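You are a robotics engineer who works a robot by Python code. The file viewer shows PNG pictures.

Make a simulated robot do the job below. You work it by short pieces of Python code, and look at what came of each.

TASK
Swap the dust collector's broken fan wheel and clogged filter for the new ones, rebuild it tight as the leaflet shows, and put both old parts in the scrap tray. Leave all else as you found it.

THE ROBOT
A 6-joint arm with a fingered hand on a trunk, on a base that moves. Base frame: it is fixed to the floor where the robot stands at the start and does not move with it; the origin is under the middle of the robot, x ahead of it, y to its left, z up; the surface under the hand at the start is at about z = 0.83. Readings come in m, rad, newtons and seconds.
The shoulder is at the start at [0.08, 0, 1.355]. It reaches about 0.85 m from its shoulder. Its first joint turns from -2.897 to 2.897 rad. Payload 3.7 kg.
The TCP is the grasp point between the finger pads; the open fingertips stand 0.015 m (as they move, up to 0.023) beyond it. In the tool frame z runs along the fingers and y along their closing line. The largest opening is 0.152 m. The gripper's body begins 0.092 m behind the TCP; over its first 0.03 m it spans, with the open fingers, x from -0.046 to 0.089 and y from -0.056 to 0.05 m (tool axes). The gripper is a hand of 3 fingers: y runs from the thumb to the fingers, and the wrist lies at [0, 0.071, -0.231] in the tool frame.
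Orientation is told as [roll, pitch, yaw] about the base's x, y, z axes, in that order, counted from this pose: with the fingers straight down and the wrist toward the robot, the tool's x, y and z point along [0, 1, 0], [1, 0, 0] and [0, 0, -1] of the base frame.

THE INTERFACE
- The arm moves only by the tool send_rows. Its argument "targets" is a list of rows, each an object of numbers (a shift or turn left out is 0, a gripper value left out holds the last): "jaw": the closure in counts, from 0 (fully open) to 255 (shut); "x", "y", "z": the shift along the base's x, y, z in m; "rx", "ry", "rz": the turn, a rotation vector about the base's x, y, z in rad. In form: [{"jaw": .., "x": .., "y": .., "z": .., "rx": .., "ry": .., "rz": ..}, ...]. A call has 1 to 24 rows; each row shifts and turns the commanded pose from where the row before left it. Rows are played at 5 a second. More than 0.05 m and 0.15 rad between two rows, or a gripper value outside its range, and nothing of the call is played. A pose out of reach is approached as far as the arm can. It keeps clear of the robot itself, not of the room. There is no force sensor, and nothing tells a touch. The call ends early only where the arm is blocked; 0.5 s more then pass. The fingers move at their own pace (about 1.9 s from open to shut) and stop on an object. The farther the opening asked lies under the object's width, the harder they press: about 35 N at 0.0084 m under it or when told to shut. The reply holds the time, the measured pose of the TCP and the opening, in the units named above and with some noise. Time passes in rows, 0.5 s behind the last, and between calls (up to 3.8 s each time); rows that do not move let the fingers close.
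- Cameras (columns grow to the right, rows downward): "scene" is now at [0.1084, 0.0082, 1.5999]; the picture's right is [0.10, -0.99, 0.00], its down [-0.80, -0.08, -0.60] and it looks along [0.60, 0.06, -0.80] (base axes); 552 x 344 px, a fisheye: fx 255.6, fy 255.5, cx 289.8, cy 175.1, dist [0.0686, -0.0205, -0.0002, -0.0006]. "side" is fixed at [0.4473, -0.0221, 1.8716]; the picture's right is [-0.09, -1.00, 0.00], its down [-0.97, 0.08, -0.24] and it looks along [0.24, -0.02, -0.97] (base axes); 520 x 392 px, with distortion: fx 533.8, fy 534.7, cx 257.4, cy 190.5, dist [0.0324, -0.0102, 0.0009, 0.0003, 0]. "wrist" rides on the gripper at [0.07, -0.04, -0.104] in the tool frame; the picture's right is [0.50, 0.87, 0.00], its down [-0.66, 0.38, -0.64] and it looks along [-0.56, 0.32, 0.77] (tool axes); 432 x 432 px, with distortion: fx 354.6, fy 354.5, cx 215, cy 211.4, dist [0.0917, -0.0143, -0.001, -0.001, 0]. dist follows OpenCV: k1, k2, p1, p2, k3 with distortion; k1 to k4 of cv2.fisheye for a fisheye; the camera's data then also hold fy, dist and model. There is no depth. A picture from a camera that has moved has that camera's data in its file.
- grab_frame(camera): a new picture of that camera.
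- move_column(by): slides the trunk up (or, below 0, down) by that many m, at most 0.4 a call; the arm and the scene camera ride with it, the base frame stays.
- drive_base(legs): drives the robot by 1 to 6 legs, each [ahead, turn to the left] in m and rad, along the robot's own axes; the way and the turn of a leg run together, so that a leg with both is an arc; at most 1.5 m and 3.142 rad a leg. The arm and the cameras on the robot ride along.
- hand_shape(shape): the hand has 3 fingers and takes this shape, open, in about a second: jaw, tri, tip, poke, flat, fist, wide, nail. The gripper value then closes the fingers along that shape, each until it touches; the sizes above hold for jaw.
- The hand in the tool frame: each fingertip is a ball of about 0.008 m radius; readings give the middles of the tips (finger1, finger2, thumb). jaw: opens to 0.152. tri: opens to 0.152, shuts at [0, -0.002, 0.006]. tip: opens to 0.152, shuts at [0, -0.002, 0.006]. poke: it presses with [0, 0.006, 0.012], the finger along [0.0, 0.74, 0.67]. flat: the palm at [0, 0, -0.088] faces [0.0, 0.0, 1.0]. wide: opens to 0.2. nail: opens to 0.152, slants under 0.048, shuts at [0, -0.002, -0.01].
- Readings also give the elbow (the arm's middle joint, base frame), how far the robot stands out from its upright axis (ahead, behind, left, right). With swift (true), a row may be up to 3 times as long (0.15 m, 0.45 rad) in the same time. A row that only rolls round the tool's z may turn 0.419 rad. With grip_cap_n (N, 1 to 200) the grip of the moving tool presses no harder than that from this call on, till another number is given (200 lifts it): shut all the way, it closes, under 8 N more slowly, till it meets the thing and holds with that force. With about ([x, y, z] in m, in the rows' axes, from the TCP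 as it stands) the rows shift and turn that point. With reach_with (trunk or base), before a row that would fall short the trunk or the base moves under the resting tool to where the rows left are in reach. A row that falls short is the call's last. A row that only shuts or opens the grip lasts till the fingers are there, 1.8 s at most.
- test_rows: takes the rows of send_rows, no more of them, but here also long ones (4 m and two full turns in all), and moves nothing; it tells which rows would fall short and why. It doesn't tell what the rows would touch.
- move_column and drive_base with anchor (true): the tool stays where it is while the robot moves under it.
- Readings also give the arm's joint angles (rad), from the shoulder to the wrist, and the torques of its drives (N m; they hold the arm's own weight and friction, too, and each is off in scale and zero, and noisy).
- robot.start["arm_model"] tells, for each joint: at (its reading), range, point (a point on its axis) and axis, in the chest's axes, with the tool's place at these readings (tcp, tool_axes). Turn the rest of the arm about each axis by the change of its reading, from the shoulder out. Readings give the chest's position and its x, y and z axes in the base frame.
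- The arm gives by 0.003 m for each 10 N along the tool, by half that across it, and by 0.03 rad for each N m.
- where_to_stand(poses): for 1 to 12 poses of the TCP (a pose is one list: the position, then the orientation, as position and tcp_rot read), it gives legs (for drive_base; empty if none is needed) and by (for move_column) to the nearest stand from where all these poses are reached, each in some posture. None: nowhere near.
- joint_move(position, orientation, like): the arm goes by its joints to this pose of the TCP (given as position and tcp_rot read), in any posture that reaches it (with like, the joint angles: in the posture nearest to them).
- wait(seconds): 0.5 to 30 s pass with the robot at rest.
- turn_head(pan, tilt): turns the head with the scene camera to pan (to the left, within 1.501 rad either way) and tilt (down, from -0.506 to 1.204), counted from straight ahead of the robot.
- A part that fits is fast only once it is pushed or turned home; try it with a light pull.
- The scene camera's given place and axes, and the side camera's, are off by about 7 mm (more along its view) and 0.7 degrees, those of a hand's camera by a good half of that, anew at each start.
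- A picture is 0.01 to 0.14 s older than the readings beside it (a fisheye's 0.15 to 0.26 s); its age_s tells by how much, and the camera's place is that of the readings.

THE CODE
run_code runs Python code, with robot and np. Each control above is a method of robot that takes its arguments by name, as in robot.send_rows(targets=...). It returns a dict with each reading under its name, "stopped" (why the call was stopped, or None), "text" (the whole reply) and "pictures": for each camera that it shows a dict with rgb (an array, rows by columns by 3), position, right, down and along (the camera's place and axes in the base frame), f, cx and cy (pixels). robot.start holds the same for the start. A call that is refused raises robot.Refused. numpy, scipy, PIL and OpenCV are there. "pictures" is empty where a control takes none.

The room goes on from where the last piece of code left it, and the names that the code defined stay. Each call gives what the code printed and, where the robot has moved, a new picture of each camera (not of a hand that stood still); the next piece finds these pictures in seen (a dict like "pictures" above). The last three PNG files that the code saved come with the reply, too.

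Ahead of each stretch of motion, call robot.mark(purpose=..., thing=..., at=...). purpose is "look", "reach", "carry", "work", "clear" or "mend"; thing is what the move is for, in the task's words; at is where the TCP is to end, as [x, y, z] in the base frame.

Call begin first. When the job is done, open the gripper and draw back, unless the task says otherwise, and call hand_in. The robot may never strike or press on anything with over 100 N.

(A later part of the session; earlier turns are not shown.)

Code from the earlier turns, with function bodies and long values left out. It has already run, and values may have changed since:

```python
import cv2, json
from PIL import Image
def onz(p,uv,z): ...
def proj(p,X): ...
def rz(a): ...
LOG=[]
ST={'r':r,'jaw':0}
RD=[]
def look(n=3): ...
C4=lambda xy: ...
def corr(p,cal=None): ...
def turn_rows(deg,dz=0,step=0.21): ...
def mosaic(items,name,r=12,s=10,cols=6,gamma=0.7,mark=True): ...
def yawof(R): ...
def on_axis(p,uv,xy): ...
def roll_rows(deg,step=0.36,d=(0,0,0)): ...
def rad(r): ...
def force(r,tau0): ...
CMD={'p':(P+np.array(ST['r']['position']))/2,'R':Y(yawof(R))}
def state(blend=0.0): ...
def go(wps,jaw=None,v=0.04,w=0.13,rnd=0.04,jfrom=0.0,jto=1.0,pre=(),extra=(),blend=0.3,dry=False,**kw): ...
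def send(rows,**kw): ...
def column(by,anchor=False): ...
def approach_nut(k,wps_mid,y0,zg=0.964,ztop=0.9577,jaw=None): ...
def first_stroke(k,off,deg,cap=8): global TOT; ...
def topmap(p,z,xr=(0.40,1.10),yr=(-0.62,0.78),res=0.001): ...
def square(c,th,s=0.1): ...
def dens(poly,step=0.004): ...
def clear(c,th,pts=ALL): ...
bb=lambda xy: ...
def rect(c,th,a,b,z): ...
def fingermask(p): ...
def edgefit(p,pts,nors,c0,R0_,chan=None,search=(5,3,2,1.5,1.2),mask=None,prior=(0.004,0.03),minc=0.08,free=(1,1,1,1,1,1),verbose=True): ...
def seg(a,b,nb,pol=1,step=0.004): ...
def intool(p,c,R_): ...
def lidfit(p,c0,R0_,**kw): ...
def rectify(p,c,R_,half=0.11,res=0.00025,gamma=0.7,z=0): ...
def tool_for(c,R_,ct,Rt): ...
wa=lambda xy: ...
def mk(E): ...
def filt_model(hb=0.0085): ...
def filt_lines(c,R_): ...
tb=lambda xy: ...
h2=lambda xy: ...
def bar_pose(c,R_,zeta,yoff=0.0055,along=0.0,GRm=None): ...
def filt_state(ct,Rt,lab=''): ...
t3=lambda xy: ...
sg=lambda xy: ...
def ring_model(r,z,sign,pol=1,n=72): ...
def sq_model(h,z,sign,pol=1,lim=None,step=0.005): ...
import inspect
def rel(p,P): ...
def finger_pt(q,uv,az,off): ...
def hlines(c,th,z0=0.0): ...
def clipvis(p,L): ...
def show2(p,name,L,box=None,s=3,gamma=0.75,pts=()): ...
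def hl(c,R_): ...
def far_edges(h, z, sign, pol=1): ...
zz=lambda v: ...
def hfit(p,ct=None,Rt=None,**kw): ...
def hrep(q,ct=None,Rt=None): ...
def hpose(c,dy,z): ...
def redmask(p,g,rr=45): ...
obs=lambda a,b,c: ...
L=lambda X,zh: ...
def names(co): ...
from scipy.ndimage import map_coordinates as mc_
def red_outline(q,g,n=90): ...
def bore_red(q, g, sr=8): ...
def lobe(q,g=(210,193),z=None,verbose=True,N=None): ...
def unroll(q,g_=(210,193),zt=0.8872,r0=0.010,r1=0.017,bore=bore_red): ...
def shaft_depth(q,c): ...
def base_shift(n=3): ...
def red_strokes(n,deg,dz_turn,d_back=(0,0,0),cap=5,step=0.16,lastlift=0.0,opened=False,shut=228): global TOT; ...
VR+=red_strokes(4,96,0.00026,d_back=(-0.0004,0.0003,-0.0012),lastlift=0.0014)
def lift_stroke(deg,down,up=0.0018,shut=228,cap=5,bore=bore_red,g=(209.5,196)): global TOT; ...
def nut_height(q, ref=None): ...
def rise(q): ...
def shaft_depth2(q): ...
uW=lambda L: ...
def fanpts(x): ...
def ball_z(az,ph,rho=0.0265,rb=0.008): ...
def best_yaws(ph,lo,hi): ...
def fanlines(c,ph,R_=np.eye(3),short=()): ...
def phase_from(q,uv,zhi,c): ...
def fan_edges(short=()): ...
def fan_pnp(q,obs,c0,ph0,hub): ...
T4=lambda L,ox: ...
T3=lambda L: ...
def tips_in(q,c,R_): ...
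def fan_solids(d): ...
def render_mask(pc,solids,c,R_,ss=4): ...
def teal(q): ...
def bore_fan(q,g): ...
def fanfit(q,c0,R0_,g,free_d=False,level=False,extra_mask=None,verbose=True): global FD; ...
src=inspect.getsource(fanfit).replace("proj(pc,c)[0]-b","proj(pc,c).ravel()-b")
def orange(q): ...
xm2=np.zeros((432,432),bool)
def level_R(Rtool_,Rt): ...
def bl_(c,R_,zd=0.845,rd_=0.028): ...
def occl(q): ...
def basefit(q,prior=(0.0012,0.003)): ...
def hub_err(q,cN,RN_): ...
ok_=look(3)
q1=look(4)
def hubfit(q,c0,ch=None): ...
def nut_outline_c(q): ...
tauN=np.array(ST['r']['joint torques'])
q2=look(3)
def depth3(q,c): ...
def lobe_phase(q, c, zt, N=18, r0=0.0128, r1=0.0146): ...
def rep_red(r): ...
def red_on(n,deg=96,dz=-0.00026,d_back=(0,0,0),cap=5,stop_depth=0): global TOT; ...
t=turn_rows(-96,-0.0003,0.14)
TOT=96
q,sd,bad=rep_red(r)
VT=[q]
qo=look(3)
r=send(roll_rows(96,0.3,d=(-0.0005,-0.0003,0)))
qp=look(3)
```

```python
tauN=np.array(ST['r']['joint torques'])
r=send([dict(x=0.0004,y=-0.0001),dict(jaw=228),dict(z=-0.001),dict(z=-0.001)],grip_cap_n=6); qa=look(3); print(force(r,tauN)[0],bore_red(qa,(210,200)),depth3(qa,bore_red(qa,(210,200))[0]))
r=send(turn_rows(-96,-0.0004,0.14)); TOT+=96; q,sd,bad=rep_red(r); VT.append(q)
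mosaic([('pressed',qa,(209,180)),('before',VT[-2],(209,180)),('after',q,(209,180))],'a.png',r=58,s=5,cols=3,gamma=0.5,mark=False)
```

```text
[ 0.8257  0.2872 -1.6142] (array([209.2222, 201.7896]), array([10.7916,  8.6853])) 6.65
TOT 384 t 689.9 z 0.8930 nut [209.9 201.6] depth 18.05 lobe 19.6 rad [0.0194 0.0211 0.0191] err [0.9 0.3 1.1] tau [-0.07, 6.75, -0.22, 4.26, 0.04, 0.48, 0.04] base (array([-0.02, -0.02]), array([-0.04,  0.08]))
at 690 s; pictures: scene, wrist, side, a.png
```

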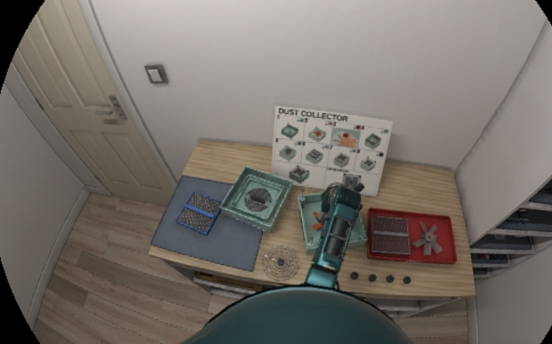

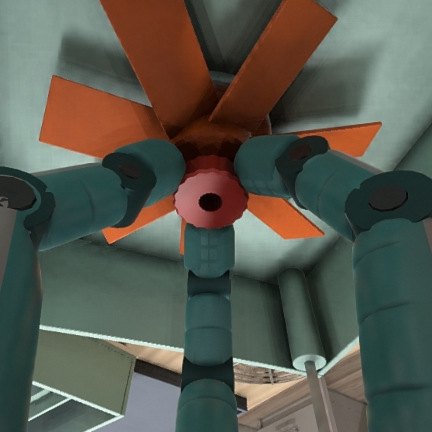

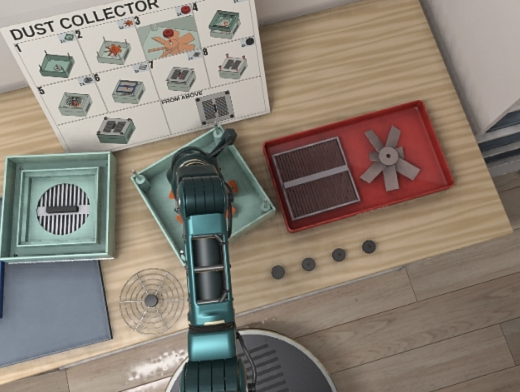

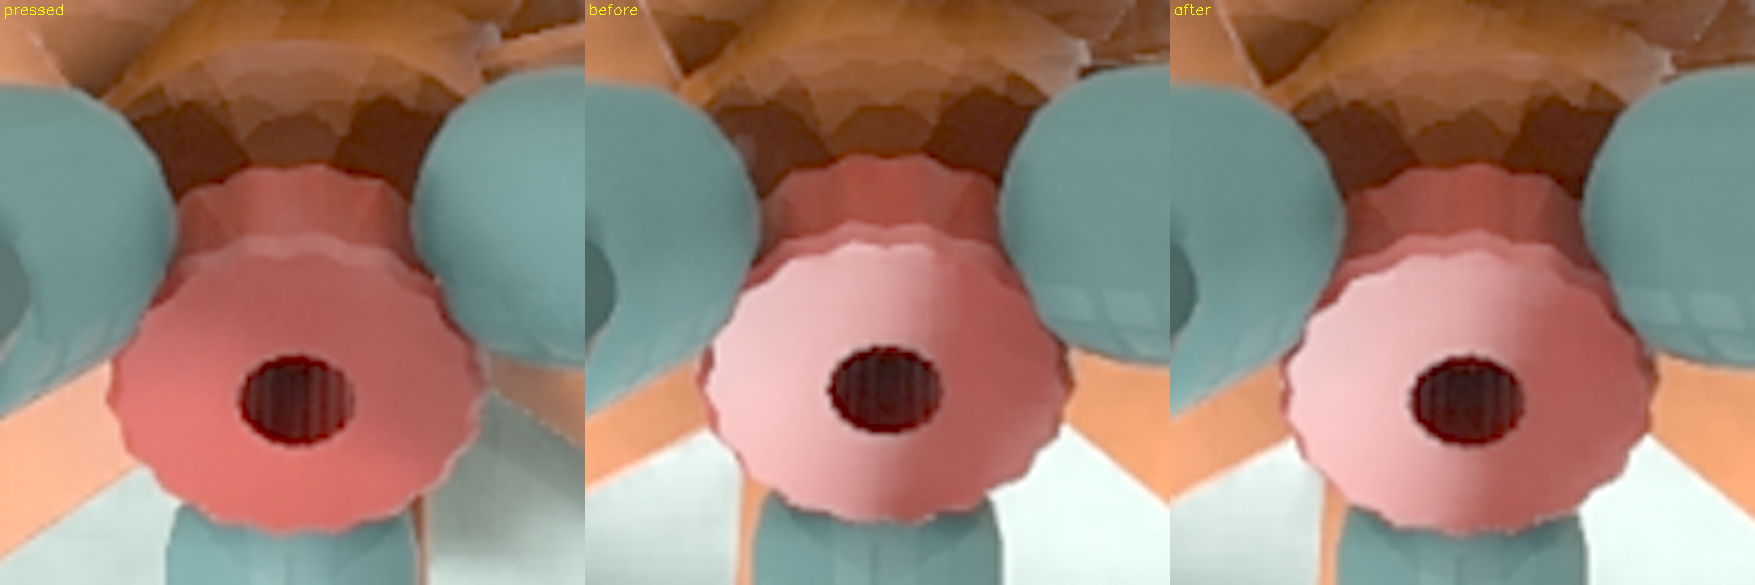

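```python
def redm(q):
    f=q['fl']; return cv2.dilate(((f[...,2]>0.8*f[...,1])&(f[...,0]>1.25*f[...,1])).astype(np.uint8),np.ones((5,5)))>0
xmJ=np.zeros((432,432),bool); xmJ[270:]=True; xmJ[128:215,:]|=False; xmJ[132:200,105:160]=True; xmJ[130:200,275:335]=True; xmJ[150:,:40]=True; xmJ[160:,385:]=True; xmJ[140:232,168:252]=True
exec(inspect.getsource(fanfit).replace('def fanfit','def fanfit2').replace('b,ab=bore_fan(q,g)','b=np.zeros(2)').replace('3*(proj','0*(proj') if 0 else src.replace('def fanfit','def fanfit2').replace('b,ab=bore_fan(q,g)','b=np.zeros(2)').replace('3*(proj','0*(proj'))
cF,RF=fanfit(ok_,np.array([0.698,0.0616,0.874]),rz(np.radians(-24)),(213,119),level=True,extra_mask=xm2) if 0 else (np.array([0.698,0.0616,0.874]),rz(np.radians(-24.1)))
def nut_over_hub(q,name=''):
    c,R_=fanfit2(q,cF.copy(),RF,None,level=True,extra_mask=xmJ,verbose=False); b,_=bore_red(q,(210,199)); Xn=on_axis(q,b,c)
    print(name,'yaw %.0f'%yawof(q['R']),'fan',c,'nut top over hub mm %.2f'%((Xn[2]-c[2])*1000),'side mm %.2f'%(np.cross((q['position']-q['P'])[:2]/0.08,(Xn-c)[:2])*1000 if 0 else 1000*((q['position']-q['P'])[0]*(Xn-c)[1]-(q['position']-q['P'])[1]*(Xn-c)[0])/0.08))
    return Xn[2]-c[2]
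for nm,q_ in [('q1',q1),('q2',q2),('0',VT[0]),('1',VT[1]),('2',VT[2]),('qo',qo),('qp',qp),('qa',qa),('3',VT[3])]: nut_over_hub(q_,nm)
```

```text
q1 yaw -68 fan [0.6979 0.0599 0.8738] nut top over hub mm 27.96 side mm 0.53
q2 yaw -68 fan [0.6981 0.061  0.8727] nut top over hub mm 21.16 side mm 0.49
0 yaw -164 fan [0.6967 0.0636 0.8726] nut top over hub mm 20.31 side mm -0.42
1 yaw -164 fan [0.6981 0.062  0.8727] nut top over hub mm 19.93 side mm -0.37
2 yaw -164 fan [0.6997 0.0626 0.8727] nut top over hub mm 19.63 side mm -0.47
qo yaw -164 fan [0.6992 0.0625 0.8715] nut top over hub mm 19.67 side mm -0.39
qp yaw -68 fan [0.6971 0.0608 0.8728] nut top over hub mm 20.14 side mm 0.29
qa yaw -68 fan [0.6981 0.0614 0.8735] nut top over hub mm 20.25 side mm 0.43
3 yaw -164 fan [0.6986 0.0612 0.8732] nut top over hub mm 19.14 side mm -0.56
at 690 s; pictures: none, as the robot has not moved
```

```python
def red_on(n,deg=96,dz=0.0,d_back=(0,0,0),cap=5,stop_h=0):
    global TOT
    for i in range(n):
        rows=[dict(jaw=186)]+roll_rows(deg,0.3,d=d_back if i==0 else (0,0,0))+[dict(z=0.0),dict(jaw=228)]+turn_rows(-deg,dz,0.16)
        r=send(rows,grip_cap_n=cap); TOT+=deg; q,sd,bad=rep_red(r); VT.append(q); hh=nut_over_hub(q,'   ')
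        if bad or hh<stop_h: print('CHECK'); break
red_on(6,d_back=(-0.0002,0.0001,0.0012))
mosaic([(str(i),q_,bore_red(q_,(209.5,197))[0]) for i,q_ in enumerate(VT)][-6:],'b.png',r=52,s=4,cols=3,gamma=0.6,mark=False)
```

```text
TOT 480 t 696.1 z 0.8942 nut [209.5 200.1] depth 17.75 lobe 2.0 rad [0.021  0.0211 0.0191] err [0.4 1.6 0.1] tau [-0.65, 7.97, -0.48, 5.08, 0.2, 0.63, 0.06] base (array([-0.01, -0.03]), array([-0.04,  0.08]))
    yaw -164 fan [0.6975 0.0636 0.8727] nut top over hub mm 19.03 side mm -0.45
TOT 576 t 702.4 z 0.8942 nut [209.1 199.9] depth 18.0 lobe 0.4 rad [0.021  0.0211 0.0191] err [0.5 0.4 0. ] tau [-0.61, 8.01, 0.18, 4.84, 0.09, 0.65, -0.05] base (array([-0.01, -0.03]), array([-0.04,  0.07]))
    yaw -164 fan [0.698  0.0618 0.873 ] nut top over hub mm 18.71 side mm -0.49
TOT 672 t 708.7 z 0.8942 nut [208.6 198.8] depth 17.95 lobe 0.4 rad [0.0199 0.0197 0.0191] err [ 0.2  0.7 -0. ] tau [-1.41, 7.94, -0.16, 5.18, 0.58, 0.64, 0.17] base (array([-0.02, -0.01]), array([-0.04,  0.06]))
    yaw -164 fan [0.6984 0.0627 0.8735] nut top over hub mm 18.34 side mm -0.45
TOT 768 t 715.2 z 0.8942 nut [208.1 197.3] depth 17.85 lobe 4.3 rad [0.0209 0.0192 0.02  ] err [-0.4  0.5 -0.8] tau [-0.59, 8.97, -0.26, 4.72, 0.61, 0.69, 0.12] base (array([-0.03, -0.  ]), array([-0.04,  0.06]))
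    yaw -164 fan [0.6981 0.062  0.8723] nut top over hub mm 17.96 side mm -0.53
TOT 864 t 721.9 z 0.8942 nut [209.  198.7] depth 14.35 lobe 0.5 rad [0.0209 0.0192 0.0183] err [ 0.3  0.9 -1.5] tau [-1.02, 8.54, -0.34, 5.72, 0.93, 0.55, 0.23] base (array([-0.03, -0.02]), array([-0.05,  0.07]))
    yaw -164 fan [0.698  0.0634 0.8712] nut top over hub mm 17.50 side mm -0.53
TOT 960 t 728.6 z 0.8942 nut [208.8 196.5] depth 14.35 lobe 19.4 rad [0.021  0.0185 0.0197] err [-0.2  1.1 -0.3] tau [-0.02, 8.81, -0.42, 4.71, 0.04, 0.44, -0.14] base (array([-0.02, -0.02]), array([-0.04,  0.07]))
    yaw -164 fan [0.698  0.0629 0.8732] nut top over hub mm 17.09 side mm -0.50
at 729 s; pictures: scene, wrist, side, b.png
```

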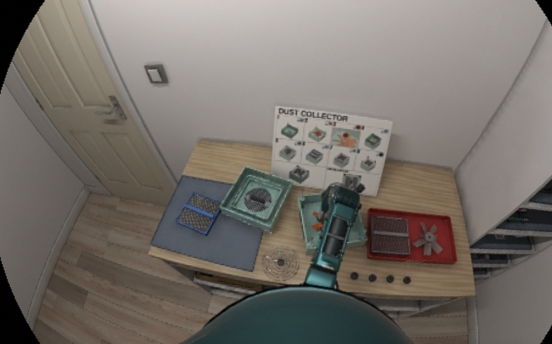

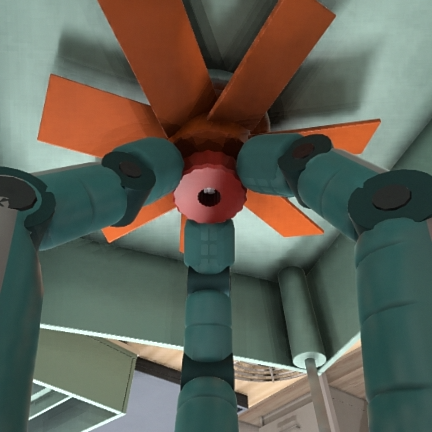

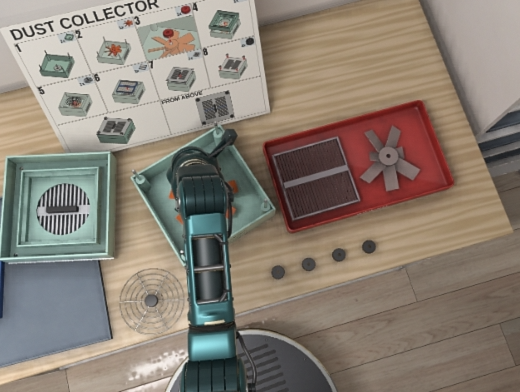

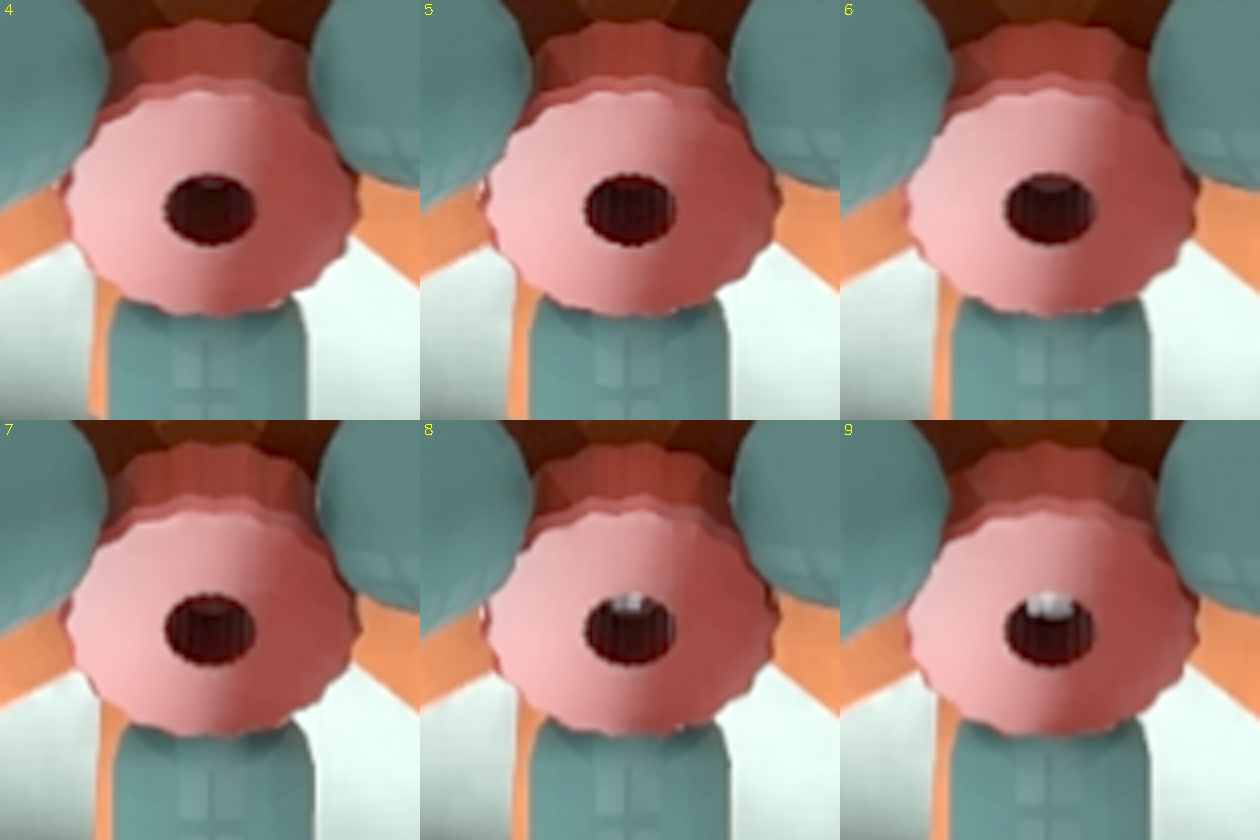

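```python
import inspect
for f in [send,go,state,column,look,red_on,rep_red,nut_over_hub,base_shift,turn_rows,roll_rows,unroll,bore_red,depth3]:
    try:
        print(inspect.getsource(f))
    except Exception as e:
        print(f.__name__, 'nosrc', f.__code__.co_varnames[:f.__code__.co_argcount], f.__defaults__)
print(CMD, TOT)
```

```text
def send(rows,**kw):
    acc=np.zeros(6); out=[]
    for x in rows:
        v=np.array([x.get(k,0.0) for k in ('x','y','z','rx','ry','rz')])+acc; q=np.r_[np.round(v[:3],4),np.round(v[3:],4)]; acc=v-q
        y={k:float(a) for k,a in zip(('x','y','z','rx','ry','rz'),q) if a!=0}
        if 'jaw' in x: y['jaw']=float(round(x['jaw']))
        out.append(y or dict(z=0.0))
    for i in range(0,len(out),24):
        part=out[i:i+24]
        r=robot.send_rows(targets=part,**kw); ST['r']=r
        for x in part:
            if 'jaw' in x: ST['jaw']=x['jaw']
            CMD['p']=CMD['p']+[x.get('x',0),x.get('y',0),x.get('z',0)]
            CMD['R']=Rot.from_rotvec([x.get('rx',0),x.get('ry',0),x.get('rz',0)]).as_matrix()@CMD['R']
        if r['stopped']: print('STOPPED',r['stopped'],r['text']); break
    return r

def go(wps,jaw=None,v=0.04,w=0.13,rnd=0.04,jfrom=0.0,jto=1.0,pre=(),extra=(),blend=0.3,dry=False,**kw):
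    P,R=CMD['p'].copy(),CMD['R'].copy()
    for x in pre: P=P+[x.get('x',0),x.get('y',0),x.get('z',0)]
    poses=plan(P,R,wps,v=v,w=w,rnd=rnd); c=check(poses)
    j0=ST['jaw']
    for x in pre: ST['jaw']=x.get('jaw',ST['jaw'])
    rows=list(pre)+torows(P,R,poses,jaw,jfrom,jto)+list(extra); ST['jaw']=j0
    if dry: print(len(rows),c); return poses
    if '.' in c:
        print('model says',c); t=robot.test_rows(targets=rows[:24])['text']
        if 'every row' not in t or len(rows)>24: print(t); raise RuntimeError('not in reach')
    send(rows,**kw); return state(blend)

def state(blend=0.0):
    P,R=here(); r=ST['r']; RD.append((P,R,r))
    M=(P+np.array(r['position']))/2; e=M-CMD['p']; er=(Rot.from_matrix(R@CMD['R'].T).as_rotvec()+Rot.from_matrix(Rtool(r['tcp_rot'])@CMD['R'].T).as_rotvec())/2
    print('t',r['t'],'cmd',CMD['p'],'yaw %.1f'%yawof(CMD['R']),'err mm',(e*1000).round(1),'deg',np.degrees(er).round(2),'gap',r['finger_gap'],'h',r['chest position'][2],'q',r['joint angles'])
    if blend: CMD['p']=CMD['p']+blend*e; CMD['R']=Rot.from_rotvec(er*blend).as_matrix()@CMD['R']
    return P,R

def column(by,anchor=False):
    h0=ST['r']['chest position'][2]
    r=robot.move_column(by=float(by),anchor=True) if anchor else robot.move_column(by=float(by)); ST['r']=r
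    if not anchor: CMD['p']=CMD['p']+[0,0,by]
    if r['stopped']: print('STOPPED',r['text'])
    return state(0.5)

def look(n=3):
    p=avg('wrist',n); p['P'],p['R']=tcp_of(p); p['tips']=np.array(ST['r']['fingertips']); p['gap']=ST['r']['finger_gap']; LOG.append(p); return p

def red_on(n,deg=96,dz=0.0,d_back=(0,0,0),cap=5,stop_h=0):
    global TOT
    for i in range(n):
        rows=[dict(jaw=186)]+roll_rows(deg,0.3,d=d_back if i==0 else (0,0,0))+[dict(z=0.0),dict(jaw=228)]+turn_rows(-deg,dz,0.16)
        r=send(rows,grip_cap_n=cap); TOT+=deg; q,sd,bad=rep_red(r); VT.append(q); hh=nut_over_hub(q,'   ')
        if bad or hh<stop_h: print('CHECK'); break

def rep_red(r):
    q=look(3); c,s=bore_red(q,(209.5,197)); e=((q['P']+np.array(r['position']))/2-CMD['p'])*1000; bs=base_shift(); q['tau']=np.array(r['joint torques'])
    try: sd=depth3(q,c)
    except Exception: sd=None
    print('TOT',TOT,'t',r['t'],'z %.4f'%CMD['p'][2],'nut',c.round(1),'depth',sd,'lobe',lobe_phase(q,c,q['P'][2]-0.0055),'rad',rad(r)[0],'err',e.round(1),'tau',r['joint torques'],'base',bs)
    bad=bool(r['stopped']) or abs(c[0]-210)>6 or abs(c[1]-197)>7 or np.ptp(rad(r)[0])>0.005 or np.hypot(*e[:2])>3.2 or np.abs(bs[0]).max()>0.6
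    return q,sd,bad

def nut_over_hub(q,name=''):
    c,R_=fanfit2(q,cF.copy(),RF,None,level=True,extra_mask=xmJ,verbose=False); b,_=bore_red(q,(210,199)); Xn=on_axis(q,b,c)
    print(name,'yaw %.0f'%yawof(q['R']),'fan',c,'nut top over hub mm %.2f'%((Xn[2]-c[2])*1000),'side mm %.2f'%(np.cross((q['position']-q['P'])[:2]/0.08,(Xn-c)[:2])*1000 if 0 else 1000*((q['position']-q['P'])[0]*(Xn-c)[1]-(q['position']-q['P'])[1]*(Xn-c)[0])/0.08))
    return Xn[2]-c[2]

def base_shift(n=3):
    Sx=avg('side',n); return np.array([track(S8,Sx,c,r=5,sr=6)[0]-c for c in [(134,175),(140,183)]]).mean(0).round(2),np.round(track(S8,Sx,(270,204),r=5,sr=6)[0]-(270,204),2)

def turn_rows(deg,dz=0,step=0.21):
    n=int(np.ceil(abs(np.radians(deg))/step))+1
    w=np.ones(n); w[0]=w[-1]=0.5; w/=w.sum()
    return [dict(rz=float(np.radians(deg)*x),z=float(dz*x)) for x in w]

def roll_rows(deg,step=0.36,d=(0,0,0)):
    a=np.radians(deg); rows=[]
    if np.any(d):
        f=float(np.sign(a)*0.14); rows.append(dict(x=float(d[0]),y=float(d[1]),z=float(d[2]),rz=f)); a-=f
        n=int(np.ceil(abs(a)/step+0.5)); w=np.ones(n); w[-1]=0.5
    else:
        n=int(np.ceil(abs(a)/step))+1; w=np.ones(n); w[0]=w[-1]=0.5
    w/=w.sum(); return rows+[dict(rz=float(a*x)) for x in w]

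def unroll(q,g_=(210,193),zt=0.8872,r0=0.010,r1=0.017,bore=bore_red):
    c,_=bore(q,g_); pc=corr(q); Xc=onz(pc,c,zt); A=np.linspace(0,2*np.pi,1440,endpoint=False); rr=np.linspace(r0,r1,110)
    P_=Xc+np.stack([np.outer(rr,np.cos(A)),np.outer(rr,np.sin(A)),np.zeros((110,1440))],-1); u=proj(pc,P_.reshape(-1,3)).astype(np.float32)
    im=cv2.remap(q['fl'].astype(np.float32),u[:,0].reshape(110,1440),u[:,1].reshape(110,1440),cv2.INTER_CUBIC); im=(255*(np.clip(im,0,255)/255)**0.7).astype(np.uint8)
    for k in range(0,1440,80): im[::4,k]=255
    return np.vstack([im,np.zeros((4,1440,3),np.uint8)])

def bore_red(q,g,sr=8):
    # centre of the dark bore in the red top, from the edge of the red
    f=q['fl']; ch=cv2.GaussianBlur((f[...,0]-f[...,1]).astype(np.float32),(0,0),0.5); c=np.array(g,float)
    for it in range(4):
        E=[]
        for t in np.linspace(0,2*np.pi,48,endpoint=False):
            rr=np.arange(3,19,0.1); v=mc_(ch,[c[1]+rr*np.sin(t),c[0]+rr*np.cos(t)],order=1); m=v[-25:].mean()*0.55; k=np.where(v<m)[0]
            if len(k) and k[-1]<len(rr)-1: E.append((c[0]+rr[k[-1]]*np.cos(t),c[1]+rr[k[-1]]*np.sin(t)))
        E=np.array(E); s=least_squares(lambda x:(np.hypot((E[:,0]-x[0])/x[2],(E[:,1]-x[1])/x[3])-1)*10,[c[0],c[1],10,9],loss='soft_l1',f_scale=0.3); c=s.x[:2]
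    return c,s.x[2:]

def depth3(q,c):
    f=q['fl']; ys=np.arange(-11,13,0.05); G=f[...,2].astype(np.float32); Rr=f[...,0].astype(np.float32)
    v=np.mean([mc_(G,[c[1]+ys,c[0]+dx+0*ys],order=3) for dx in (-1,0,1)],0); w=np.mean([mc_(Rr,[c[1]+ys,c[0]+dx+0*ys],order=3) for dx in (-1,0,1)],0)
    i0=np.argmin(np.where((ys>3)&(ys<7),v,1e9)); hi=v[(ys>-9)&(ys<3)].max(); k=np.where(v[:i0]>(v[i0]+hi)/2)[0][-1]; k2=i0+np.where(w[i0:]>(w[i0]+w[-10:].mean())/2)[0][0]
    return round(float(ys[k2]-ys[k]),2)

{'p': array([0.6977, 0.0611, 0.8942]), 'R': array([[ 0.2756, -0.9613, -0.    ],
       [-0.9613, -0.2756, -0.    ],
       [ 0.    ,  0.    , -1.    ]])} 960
at 729 s; pictures: none, as the robot has not moved
```

```python
robot.mark(purpose="work",thing="red nut: screw on tight",at=[0.6977,0.0611,0.894])
red_on(2,deg=96,dz=0,d_back=(0,0,-0.0003),cap=5,stop_h=0)
show2(VT[-1],'w',[],(140,130,280,270),6,0.8)
```

```text
TOT 1056 t 734.8 z 0.8939 nut [208.9 197.7] depth 13.4 lobe 4.2 rad [0.0205 0.0197 0.02  ] err [ 0.7  0.3 -0.7] tau [-1.09, 8.42, -0.33, 4.89, 0.76, 0.77, 0.27] base (array([-0.02, -0.01]), array([-0.04,  0.08]))
    yaw -164 fan [0.6975 0.063  0.8722] nut top over hub mm 16.74 side mm -0.49
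TOT 1152 t 741.2 z 0.8939 nut [208.1 198. ] depth 12.65 lobe 18.5 rad [0.0201 0.0199 0.02  ] err [ 0.4 -0.3 -0.6] tau [-1.05, 7.45, 0.09, 4.94, 0.46, 0.32, 0.08] base (array([-0.03, -0.01]), array([-0.05,  0.09]))
    yaw -164 fan [0.6979 0.0624 0.8723] nut top over hub mm 16.47 side mm -0.47
Traceback (most recent call last):
  File "code178", line 3, in <module>
    show2(VT[-1],'w',[],(140,130,280,270),6,0.8)
    ~~~~~^^^^^^^^^^^^^^^^^^^^^^^^^^^^^^^^^^^^^^^
  File "code100", line 19, in show2
    if name: Image.fromarray(im).save(name)
             ~~~~~~~~~~~~~~~~~~~~~~~~^^^^^^
ValueError: unknown file extension:
at 741 s; pictures: scene, wrist, side
```

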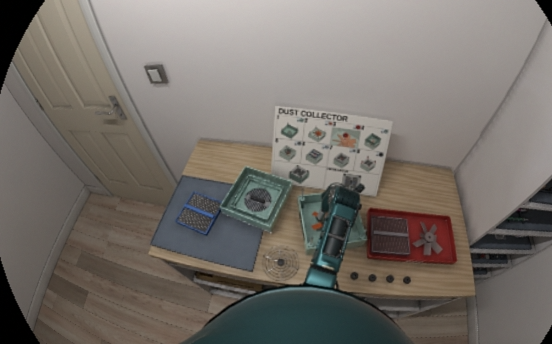

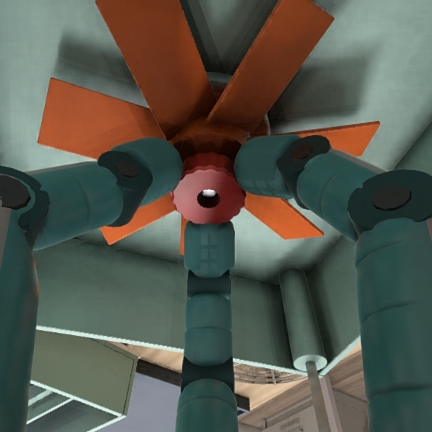

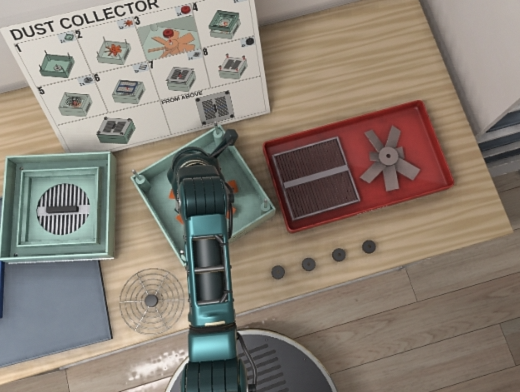

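```python
red_on(3,deg=96,dz=0,d_back=(0,0,-0.0002),cap=5,stop_h=0)
Image.fromarray(np.vstack([unroll(q,(209,197),zt=q['P'][2]-0.0058) for q in VT[-5:]])).save('u.png')
```

```text
TOT 1248 t 747.4 z 0.8937 nut [209. 197.] depth 11.45 lobe 1.4 rad [0.0198 0.0189 0.0202] err [0.7 0.1 0.4] tau [0.3, 7.12, -0.38, 4.66, 0.18, 0.21, 0.06] base (array([-0.04, -0.01]), array([-0.04,  0.07]))
    yaw -164 fan [0.6984 0.0622 0.8736] nut top over hub mm 16.11 side mm -0.46
TOT 1344 t 753.7 z 0.8937 nut [209.8 197.2] depth 10.85 lobe 1.5 rad [0.0198 0.0198 0.0202] err [1.3 0.1 0.3] tau [-0.43, 7.09, -0.35, 4.65, 0.46, 0.17, 0.07] base (array([-0.04, -0.01]), array([-0.06,  0.1 ]))
    yaw -164 fan [0.6986 0.062  0.8735] nut top over hub mm 15.98 side mm -0.35
TOT 1440 t 759.9 z 0.8937 nut [209.8 196.4] depth 10.15 lobe 3.1 rad [0.0198 0.0203 0.0202] err [ 0.5  0.7 -0.3] tau [-1.08, 8.11, -0.31, 4.92, 0.38, 0.4, 0.21] base (array([-0.04, -0.01]), array([-0.07,  0.1 ]))
    yaw -164 fan [0.6975 0.0631 0.8728] nut top over hub mm 15.59 side mm -0.42
at 760 s; pictures: scene, wrist, side, u.png
```

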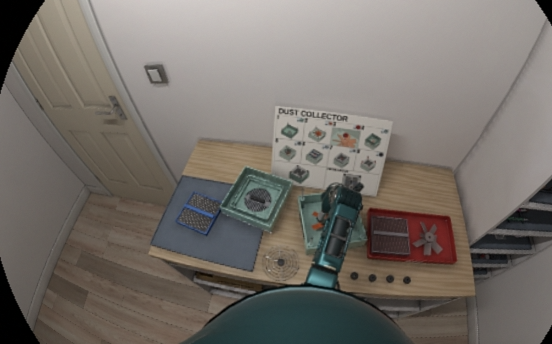

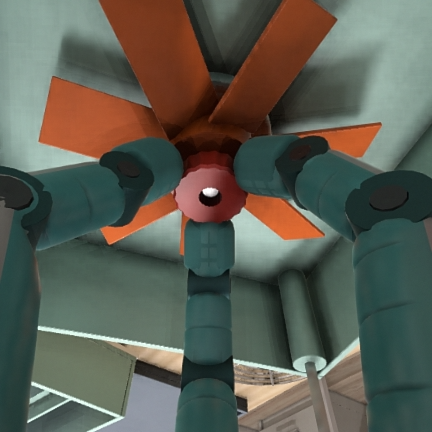

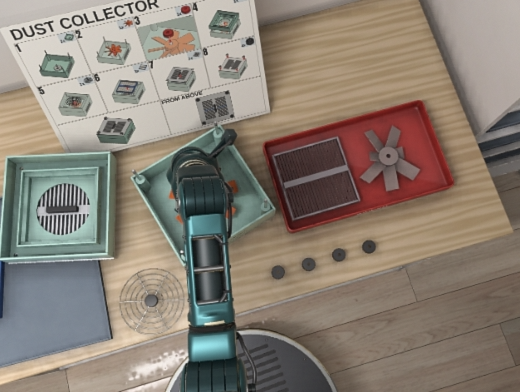

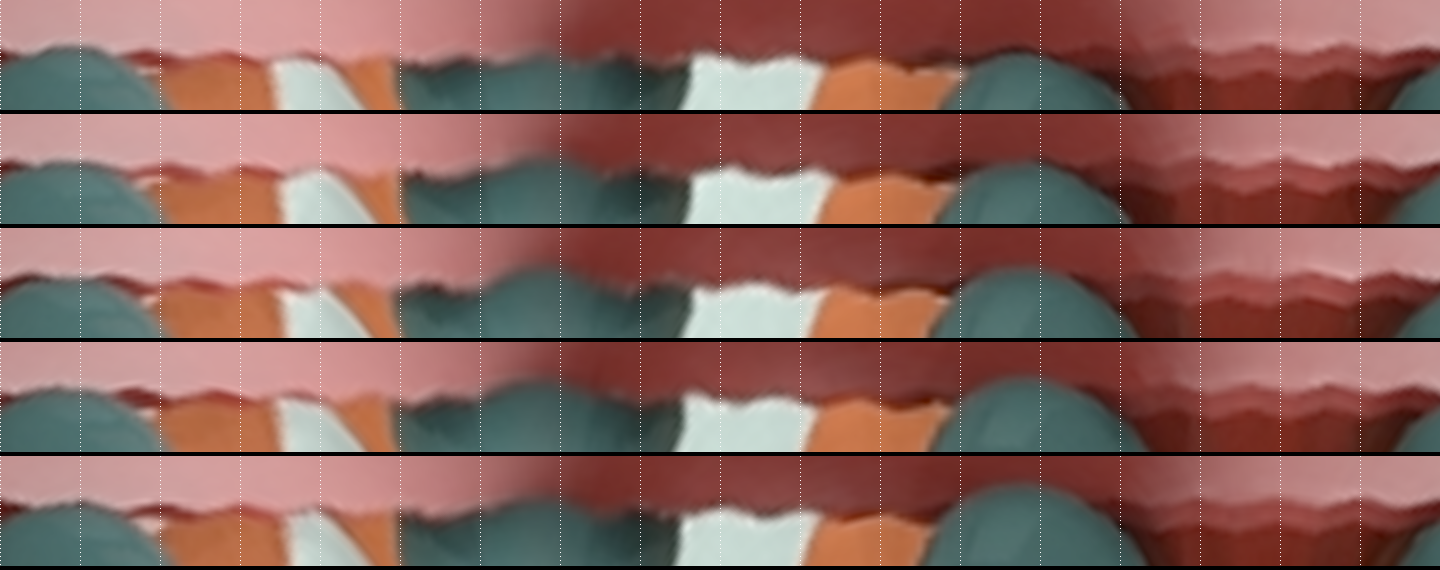

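```python
red_on(1,deg=96,dz=0,d_back=(0,0,0),cap=7,stop_h=0)
Image.fromarray(np.vstack([unroll(q,(209,197),zt=q['P'][2]-0.0058) for q in VT[-4:]])).save('u.png')
```

```text
TOT 1536 t 766.3 z 0.8937 nut [207.5 197.7] depth 9.6 lobe 0.2 rad [0.0183 0.0203 0.0191] err [ 1.9 -1.4  0.9] tau [-1.84, 7.74, -0.2, 4.98, 0.69, 0.21, 0.46] base (array([-0.05, -0.02]), array([-0.05,  0.07]))
    yaw -164 fan [0.6995 0.0615 0.8733] nut top over hub mm 15.41 side mm -0.35
at 766 s; pictures: scene, wrist, side, u.png
```

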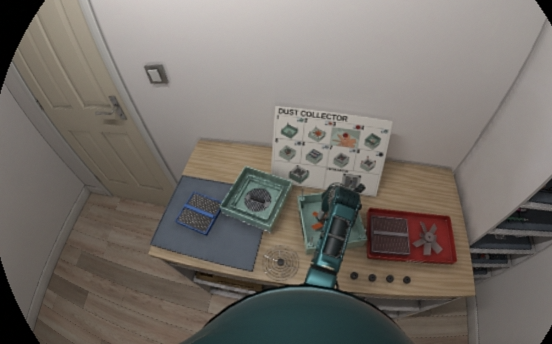

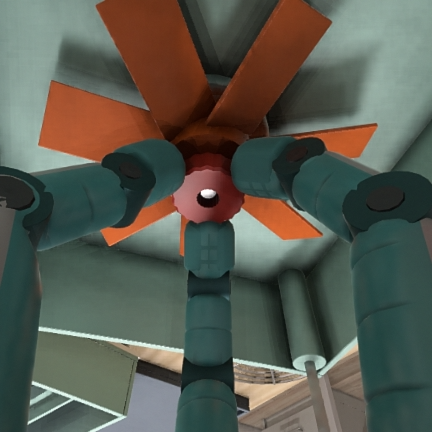

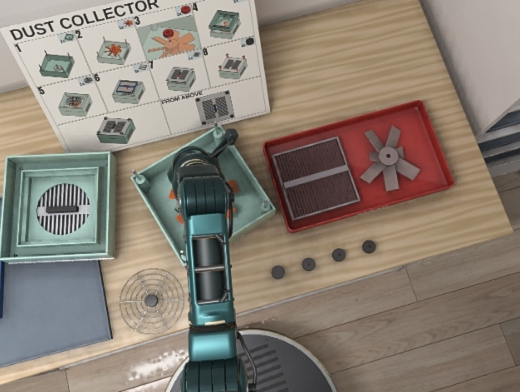

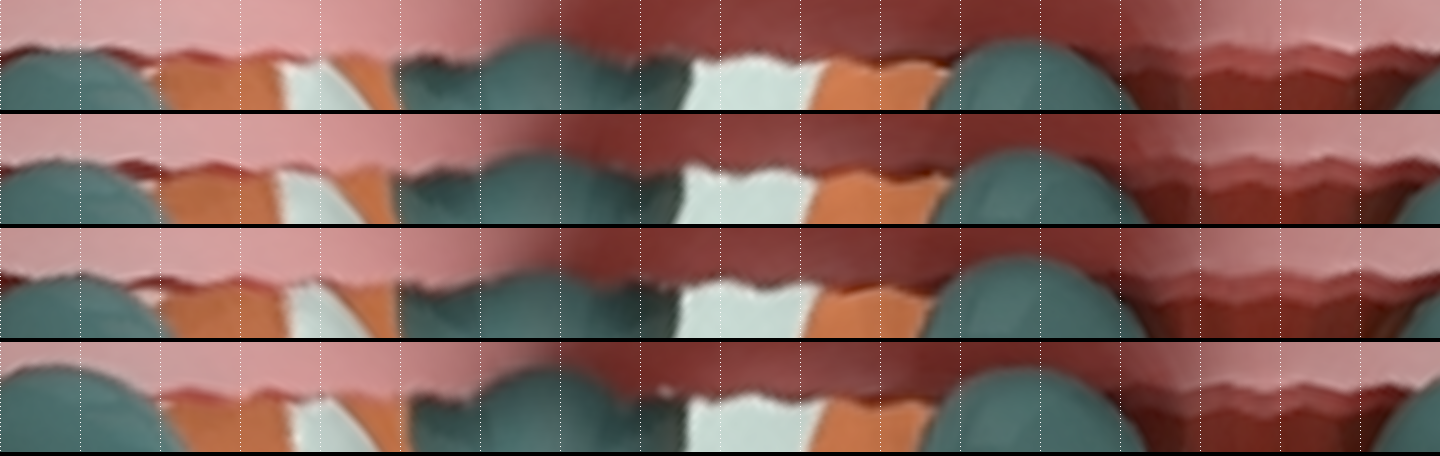

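```python
q=VT[-1]
print(q['tips'],q['P'],rad(ST['r']))
for q in VT[-4:]:
    print(((q['tips']-q['P'])@q['R']).round(4).tolist(), q['P'].round(4), np.round(yawof(q['R']),2))
show2(VT[-1],'w.png',[],(140,130,280,270),6,0.7)
show2(VT[-2],'w2.png',[],(140,130,280,270),6,0.7)
```

```text
[[ 0.0162  0.0086  0.005 ]
 [-0.0175  0.0103  0.0047]
 [ 0.     -0.0191  0.0049]] [0.7001 0.0594 0.8946] (array([0.0183, 0.0203, 0.0191]), array([0.005 , 0.0047, 0.0049]))
[[-0.1367, 0.6689, 0.8892], [-0.1454, 0.7012, 0.8893], [-0.1123, 0.6936, 0.8886]] [0.6984 0.0614 0.8943] -164.08
[[-0.1365, 0.6691, 0.8894], [-0.1458, 0.7021, 0.8896], [-0.1122, 0.6942, 0.8903]] [0.699  0.0614 0.8942] -164.28
[[-0.1375, 0.6731, 0.8843], [-0.1472, 0.7064, 0.885], [-0.1132, 0.6982, 0.8852]] [0.6977 0.0626 0.8932] -164.17
[[-0.1346, 0.6722, 0.8898], [-0.1453, 0.7042, 0.8901], [-0.1123, 0.6952, 0.8899]] [0.7001 0.0594 0.8946] -164.35
at 766 s; pictures: w.png, w2.png
```

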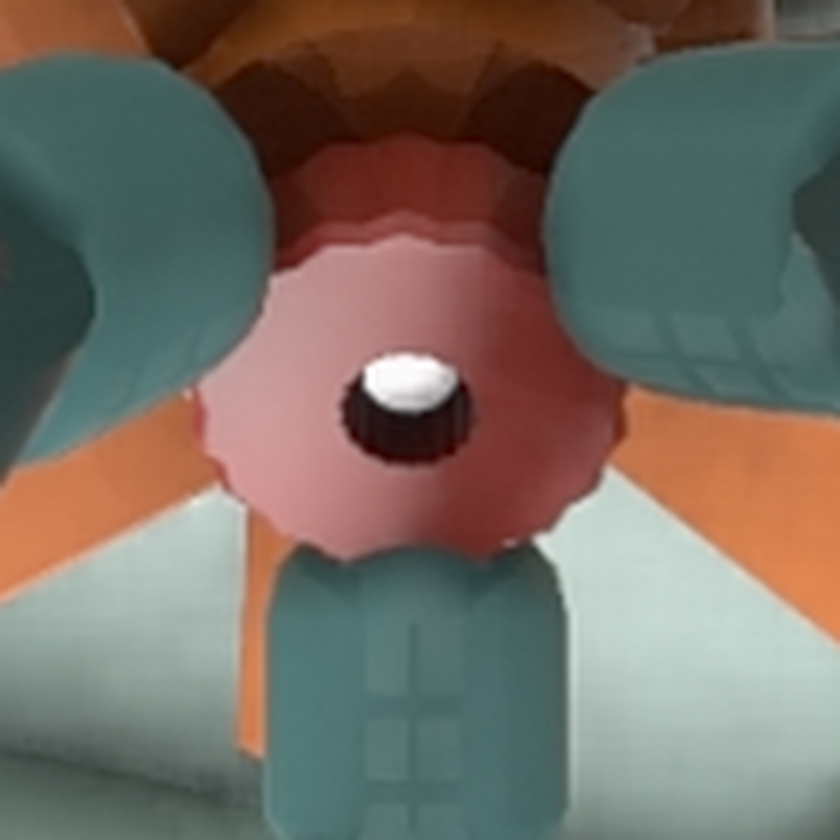

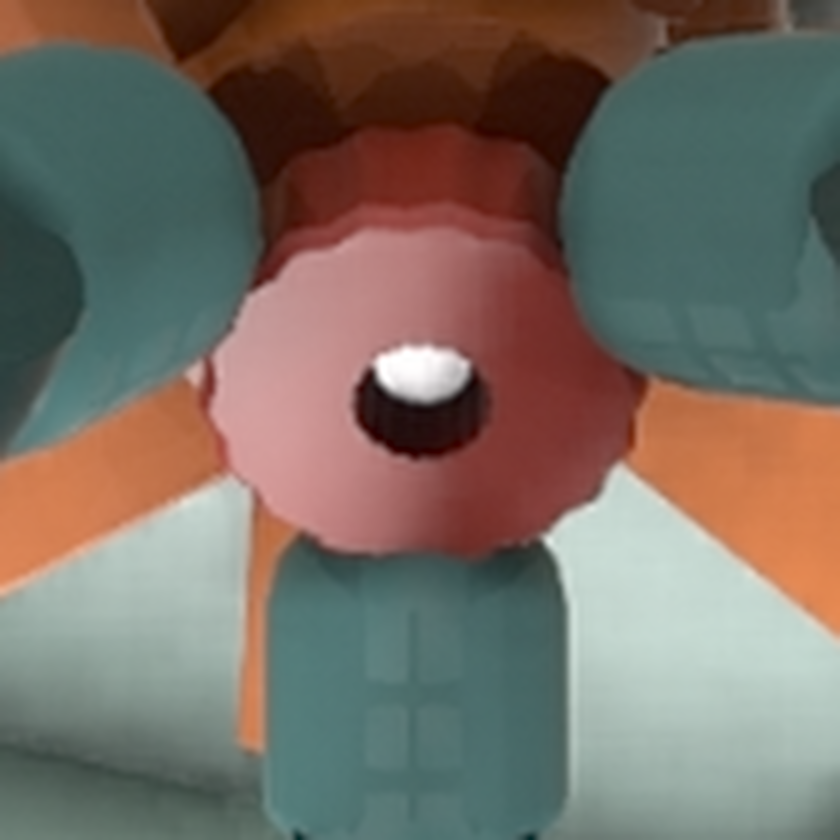

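```python
for i,(P,R,r) in enumerate(RD):
    if np.hypot(P[0]-0.698,P[1]-0.0616)<0.004 and P[2]<0.902:
        t=np.array(r['fingertips'])
        print(i,r['t'],P.round(4),'yaw %.0f'%yawof(R),'rad',np.hypot(t[:,0],t[:,1]).round(4),'z',t[:,2],'tau7',r['joint torques'][-1])
print()
for i,q in enumerate(LOG):
    P=q['P']
    if np.hypot(P[0]-0.698,P[1]-0.0616)<0.004 and P[2]<0.902:
        t=q['tips']; print(i,P.round(4),'yaw %.0f'%yawof(q['R']),'rad',np.hypot(t[:,0],t[:,1]).round(4),'z',t[:,2], q.get('tau',[0])[-1])
```

```text
103 486.1 [0.6964 0.063  0.8958] yaw -162 rad [0.0314 0.0304 0.0306] z [0.0058 0.0058 0.0058] tau7 -0.05
104 489.2 [0.6974 0.0636 0.8942] yaw -138 rad [0.0208 0.0178 0.018 ] z [0.0067 0.0056 0.0061] tau7 -0.55
105 491.6 [0.6961 0.0611 0.8935] yaw -68 rad [0.0208 0.0183 0.0191] z [0.0067 0.0059 0.0055] tau7 -0.26
106 562.4 [0.6963 0.061  0.8988] yaw -68 rad [0.0195 0.0203 0.0199] z [0.0062 0.0068 0.0056] tau7 -0.08
110 596.6 [0.6967 0.0607 0.8959] yaw -142 rad [0.0337 0.033  0.0338] z [0.0062 0.0069 0.0061] tau7 -0.08
111 597.7 [0.6976 0.0608 0.8867] yaw -142 rad [0.0299 0.0309 0.0314] z [0.0065 0.0062 0.0062] tau7 -0.12
112 599.1 [0.6954 0.0616 0.8881] yaw -142 rad [0.0211 0.0203 0.0184] z [0.0042 0.0044 0.0042] tau7 0.05
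113 601.2 [0.6975 0.0614 0.8851] yaw -148 rad [0.0306 0.0299 0.0314] z [0.0054 0.006  0.0064] tau7 -0.12
114 602.0 [0.6976 0.0613 0.8844] yaw -148 rad [0.0243 0.0218 0.0256] z [0.0037 0.0032 0.0047] tau7 -0.02
115 603.5 [0.6983 0.0622 0.8922] yaw -148 rad [0.0216 0.0227 0.023 ] z [0.0063 0.0054 0.0065] tau7 0.02
117 609.4 [0.6973 0.0627 0.8766] yaw -148 rad [0.0313 0.0323 0.0304] z [-0.0089 -0.0103 -0.0107] tau7 -0.11
118 610.2 [0.6977 0.0618 0.8735] yaw -148 rad [0.0313 0.0323 0.0304] z [-0.0089 -0.0103 -0.0107] tau7 -0.09
119 611.1 [0.6971 0.0604 0.8692] yaw -148 rad [0.0313 0.0323 0.0304] z [-0.0089 -0.0103 -0.0107] tau7 -0.11
120 611.8 [0.6973 0.0605 0.8692] yaw -148 rad [0.0269 0.0239 0.0244] z [-0.0094 -0.0102 -0.0105] tau7 -0.17
121 613.1 [0.6973 0.0631 0.8758] yaw -148 rad [0.0253 0.0231 0.0238] z [-0.0088 -0.0112 -0.0111] tau7 0.0
122 614.5 [0.6973 0.062  0.8916] yaw -148 rad [0.0252 0.0234 0.0253] z [-0.0105 -0.0108 -0.0101] tau7 -0.26
135 651.1 [0.6979 0.0602 0.9018] yaw -148 rad [0.024  0.0224 0.0243] z [-0.0097 -0.0101 -0.0102] tau7 -0.07
136 653.2 [0.6963 0.0603 0.872 ] yaw -148 rad [0.024  0.023  0.0243] z [-0.0097 -0.0112 -0.0102] tau7 -0.02
142 666.7 [0.6978 0.0621 0.8967] yaw -68 rad [0.0193 0.0198 0.0196] z [0.006  0.005  0.0048] tau7 -0.18
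143 685.5 [0.6964 0.0621 0.8957] yaw -68 rad [0.0293 0.0289 0.0291] z [0.0068 0.0057 0.0066] tau7 -0.04

145 [0.6964 0.063  0.8958] yaw -162 rad [0.0314 0.0304 0.0306] z [0.0058 0.0058 0.0058] 0
146 [0.6978 0.0621 0.8945] yaw -162 rad [0.0208 0.0178 0.0191] z [0.0063 0.0064 0.0066] 0
147 [0.6974 0.0636 0.8942] yaw -138 rad [0.0208 0.0178 0.018 ] z [0.0067 0.0056 0.0061] 0
148 [0.6961 0.0611 0.8935] yaw -68 rad [0.0208 0.0183 0.0191] z [0.0067 0.0059 0.0055] 0
149 [0.6966 0.0614 0.8942] yaw -68 rad [0.0201 0.0196 0.0201] z [0.0062 0.0041 0.0063] 0
150 [0.6965 0.0615 0.8944] yaw -68 rad [0.0201 0.0197 0.0201] z [0.0062 0.006  0.0063] 0
151 [0.6985 0.0618 0.8944] yaw -68 rad [0.0201 0.0197 0.0201] z [0.0062 0.006  0.0063] 0
152 [0.6964 0.0605 0.8949] yaw -68 rad [0.0201 0.0197 0.0201] z [0.0062 0.006  0.0063] 0
153 [0.6988 0.0615 0.8953] yaw -68 rad [0.0201 0.0197 0.0194] z [0.0062 0.006  0.0064] 0
154 [0.6971 0.0616 0.8964] yaw -68 rad [0.0207 0.0197 0.0198] z [0.0052 0.006  0.0065] 0
155 [0.6969 0.0606 0.8966] yaw -68 rad [0.0196 0.0197 0.0192] z [0.0053 0.006  0.0053] 0
156 [0.6977 0.0613 0.8966] yaw -68 rad [0.0208 0.0196 0.02  ] z [0.0049 0.0042 0.0054] 0
157 [0.698  0.0602 0.8967] yaw -68 rad [0.0201 0.0196 0.02  ] z [0.0053 0.0042 0.0054] 0
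158 [0.6966 0.0603 0.8975] yaw -68 rad [0.0198 0.0196 0.019 ] z [0.0053 0.0042 0.0062] 0
159 [0.6966 0.0615 0.898 ] yaw -68 rad [0.0195 0.0203 0.0199] z [0.0062 0.0068 0.0056] 0
160 [0.6963 0.061  0.8988] yaw -68 rad [0.0195 0.0203 0.0199] z [0.0062 0.0068 0.0056] 0
161 [0.6966 0.0609 0.8984] yaw -68 rad [0.0195 0.0203 0.0199] z [0.0062 0.0068 0.0056] 0
162 [0.6971 0.0608 0.8985] yaw -68 rad [0.0195 0.0203 0.0199] z [0.0062 0.0068 0.0056] 0
163 [0.697  0.06   0.8989] yaw -68 rad [0.0195 0.019  0.0199] z [0.0062 0.0061 0.0056] 0
167 [0.6967 0.0607 0.8959] yaw -142 rad [0.0337 0.033  0.0338] z [0.0062 0.0069 0.0061] 0
168 [0.6976 0.0608 0.8867] yaw -142 rad [0.0299 0.0309 0.0314] z [0.0065 0.0062 0.0062] 0
169 [0.6954 0.0616 0.8881] yaw -142 rad [0.0211 0.0203 0.0184] z [0.0042 0.0044 0.0042] 0
170 [0.6975 0.0614 0.8851] yaw -148 rad [0.0306 0.0299 0.0314] z [0.0054 0.006  0.0064] 0
171 [0.6976 0.0613 0.8844] yaw -148 rad [0.0243 0.0218 0.0256] z [0.0037 0.0032 0.0047] 0
172 [0.6983 0.0622 0.8922] yaw -148 rad [0.0216 0.0227 0.023 ] z [0.0063 0.0054 0.0065] 0
174 [0.6973 0.0627 0.8766] yaw -148 rad [0.0313 0.0323 0.0304] z [-0.0089 -0.0103 -0.0107] 0
175 [0.6977 0.0618 0.8735] yaw -148 rad [0.0313 0.0323 0.0304] z [-0.0089 -0.0103 -0.0107] 0
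176 [0.6971 0.0604 0.8692] yaw -148 rad [0.0313 0.0323 0.0304] z [-0.0089 -0.0103 -0.0107] 0
177 [0.6973 0.0605 0.8692] yaw -148 rad [0.0269 0.0239 0.0244] z [-0.0094 -0.0102 -0.0105] 0
178 [0.6973 0.0631 0.8758] yaw -148 rad [0.0253 0.0231 0.0238] z [-0.0088 -0.0112 -0.0111] 0
179 [0.6973 0.0631 0.8758] yaw -148 rad [0.0253 0.0231 0.0238] z [-0.0088 -0.0112 -0.0111] 0
180 [0.6973 0.062  0.8916] yaw -148 rad [0.0252 0.0234 0.0253] z [-0.0105 -0.0108 -0.0101] 0
195 [0.6979 0.0602 0.9018] yaw -148 rad [0.024  0.0224 0.0243] z [-0.0097 -0.0101 -0.0102] 0
196 [0.6963 0.0603 0.872 ] yaw -148 rad [0.024  0.023  0.0243] z [-0.0097 -0.0112 -0.0102] 0
197 [0.6964 0.0602 0.872 ] yaw -148 rad [0.0308 0.0321 0.0316] z [-0.0099 -0.0099 -0.0102] 0
204 [0.6978 0.0621 0.8967] yaw -68 rad [0.0193 0.0198 0.0196] z [0.006  0.005  0.0048] 0
205 [0.6974 0.0632 0.8963] yaw -164 rad [0.0194 0.0198 0.0196] z [0.0043 0.005  0.0048] -0.09
206 [0.6985 0.0616 0.8953] yaw -164 rad [0.02   0.0198 0.0196] z [0.0062 0.005  0.0048] 0.13
207 [0.7    0.0623 0.8952] yaw -164 rad [0.02   0.02   0.0196] z [0.0062 0.0052 0.0048] 0.09
208 [0.699  0.0626 0.8938] yaw -164 rad [0.0293 0.0289 0.0278] z [0.0068 0.0057 0.0056] 0
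209 [0.6964 0.0621 0.8957] yaw -68 rad [0.0293 0.0289 0.0291] z [0.0068 0.0057 0.0066] 0
210 [0.6979 0.0619 0.895 ] yaw -68 rad [0.0194 0.0197 0.0191] z [0.0056 0.0058 0.0049] 0
211 [0.6987 0.0606 0.8939] yaw -164 rad [0.0194 0.0211 0.0191] z [0.0056 0.0058 0.0049] 0.04
212 [0.6974 0.0632 0.8939] yaw -164 rad [0.021  0.0211 0.0191] z [0.0049 0.0058 0.0049] 0.06
213 [0.6978 0.0612 0.8939] yaw -164 rad [0.021  0.0211 0.0191] z [0.0049 0.0058 0.0049] -0.05
214 [0.6982 0.062  0.895 ] yaw -164 rad [0.0199 0.0197 0.0191] z [0.0055 0.0066 0.0049] 0.17
215 [0.6973 0.0614 0.8936] yaw -164 rad [0.0209 0.0192 0.02  ] z [0.0066 0.0051 0.0048] 0.12
216 [0.6981 0.0624 0.8923] yaw -164 rad [0.0209 0.0192 0.0183] z [0.0066 0.0051 0.0052] 0.23
217 [0.6976 0.0624 0.8944] yaw -164 rad [0.021  0.0185 0.0197] z [0.0054 0.0058 0.0063] -0.14
218 [0.6974 0.0622 0.8929] yaw -164 rad [0.0205 0.0197 0.02  ] z [0.0053 0.006  0.0051] 0.27
219 [0.6978 0.0612 0.8929] yaw -164 rad [0.0201 0.0199 0.02  ] z [0.0048 0.005  0.0051] 0.08
220 [0.6984 0.0614 0.8943] yaw -164 rad [0.0198 0.0189 0.0202] z [0.0055 0.0054 0.0061] 0.06
221 [0.699  0.0614 0.8942] yaw -164 rad [0.0198 0.0198 0.0202] z [0.0055 0.0053 0.0046] 0.07
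222 [0.6977 0.0626 0.8932] yaw -164 rad [0.0198 0.0203 0.0202] z [0.0055 0.0047 0.0046] 0.21
223 [0.7001 0.0594 0.8946] yaw -164 rad [0.0183 0.0203 0.0191] z [0.005  0.0047 0.0049] 0.46
at 766 s; pictures: none, as the robot has not moved
```

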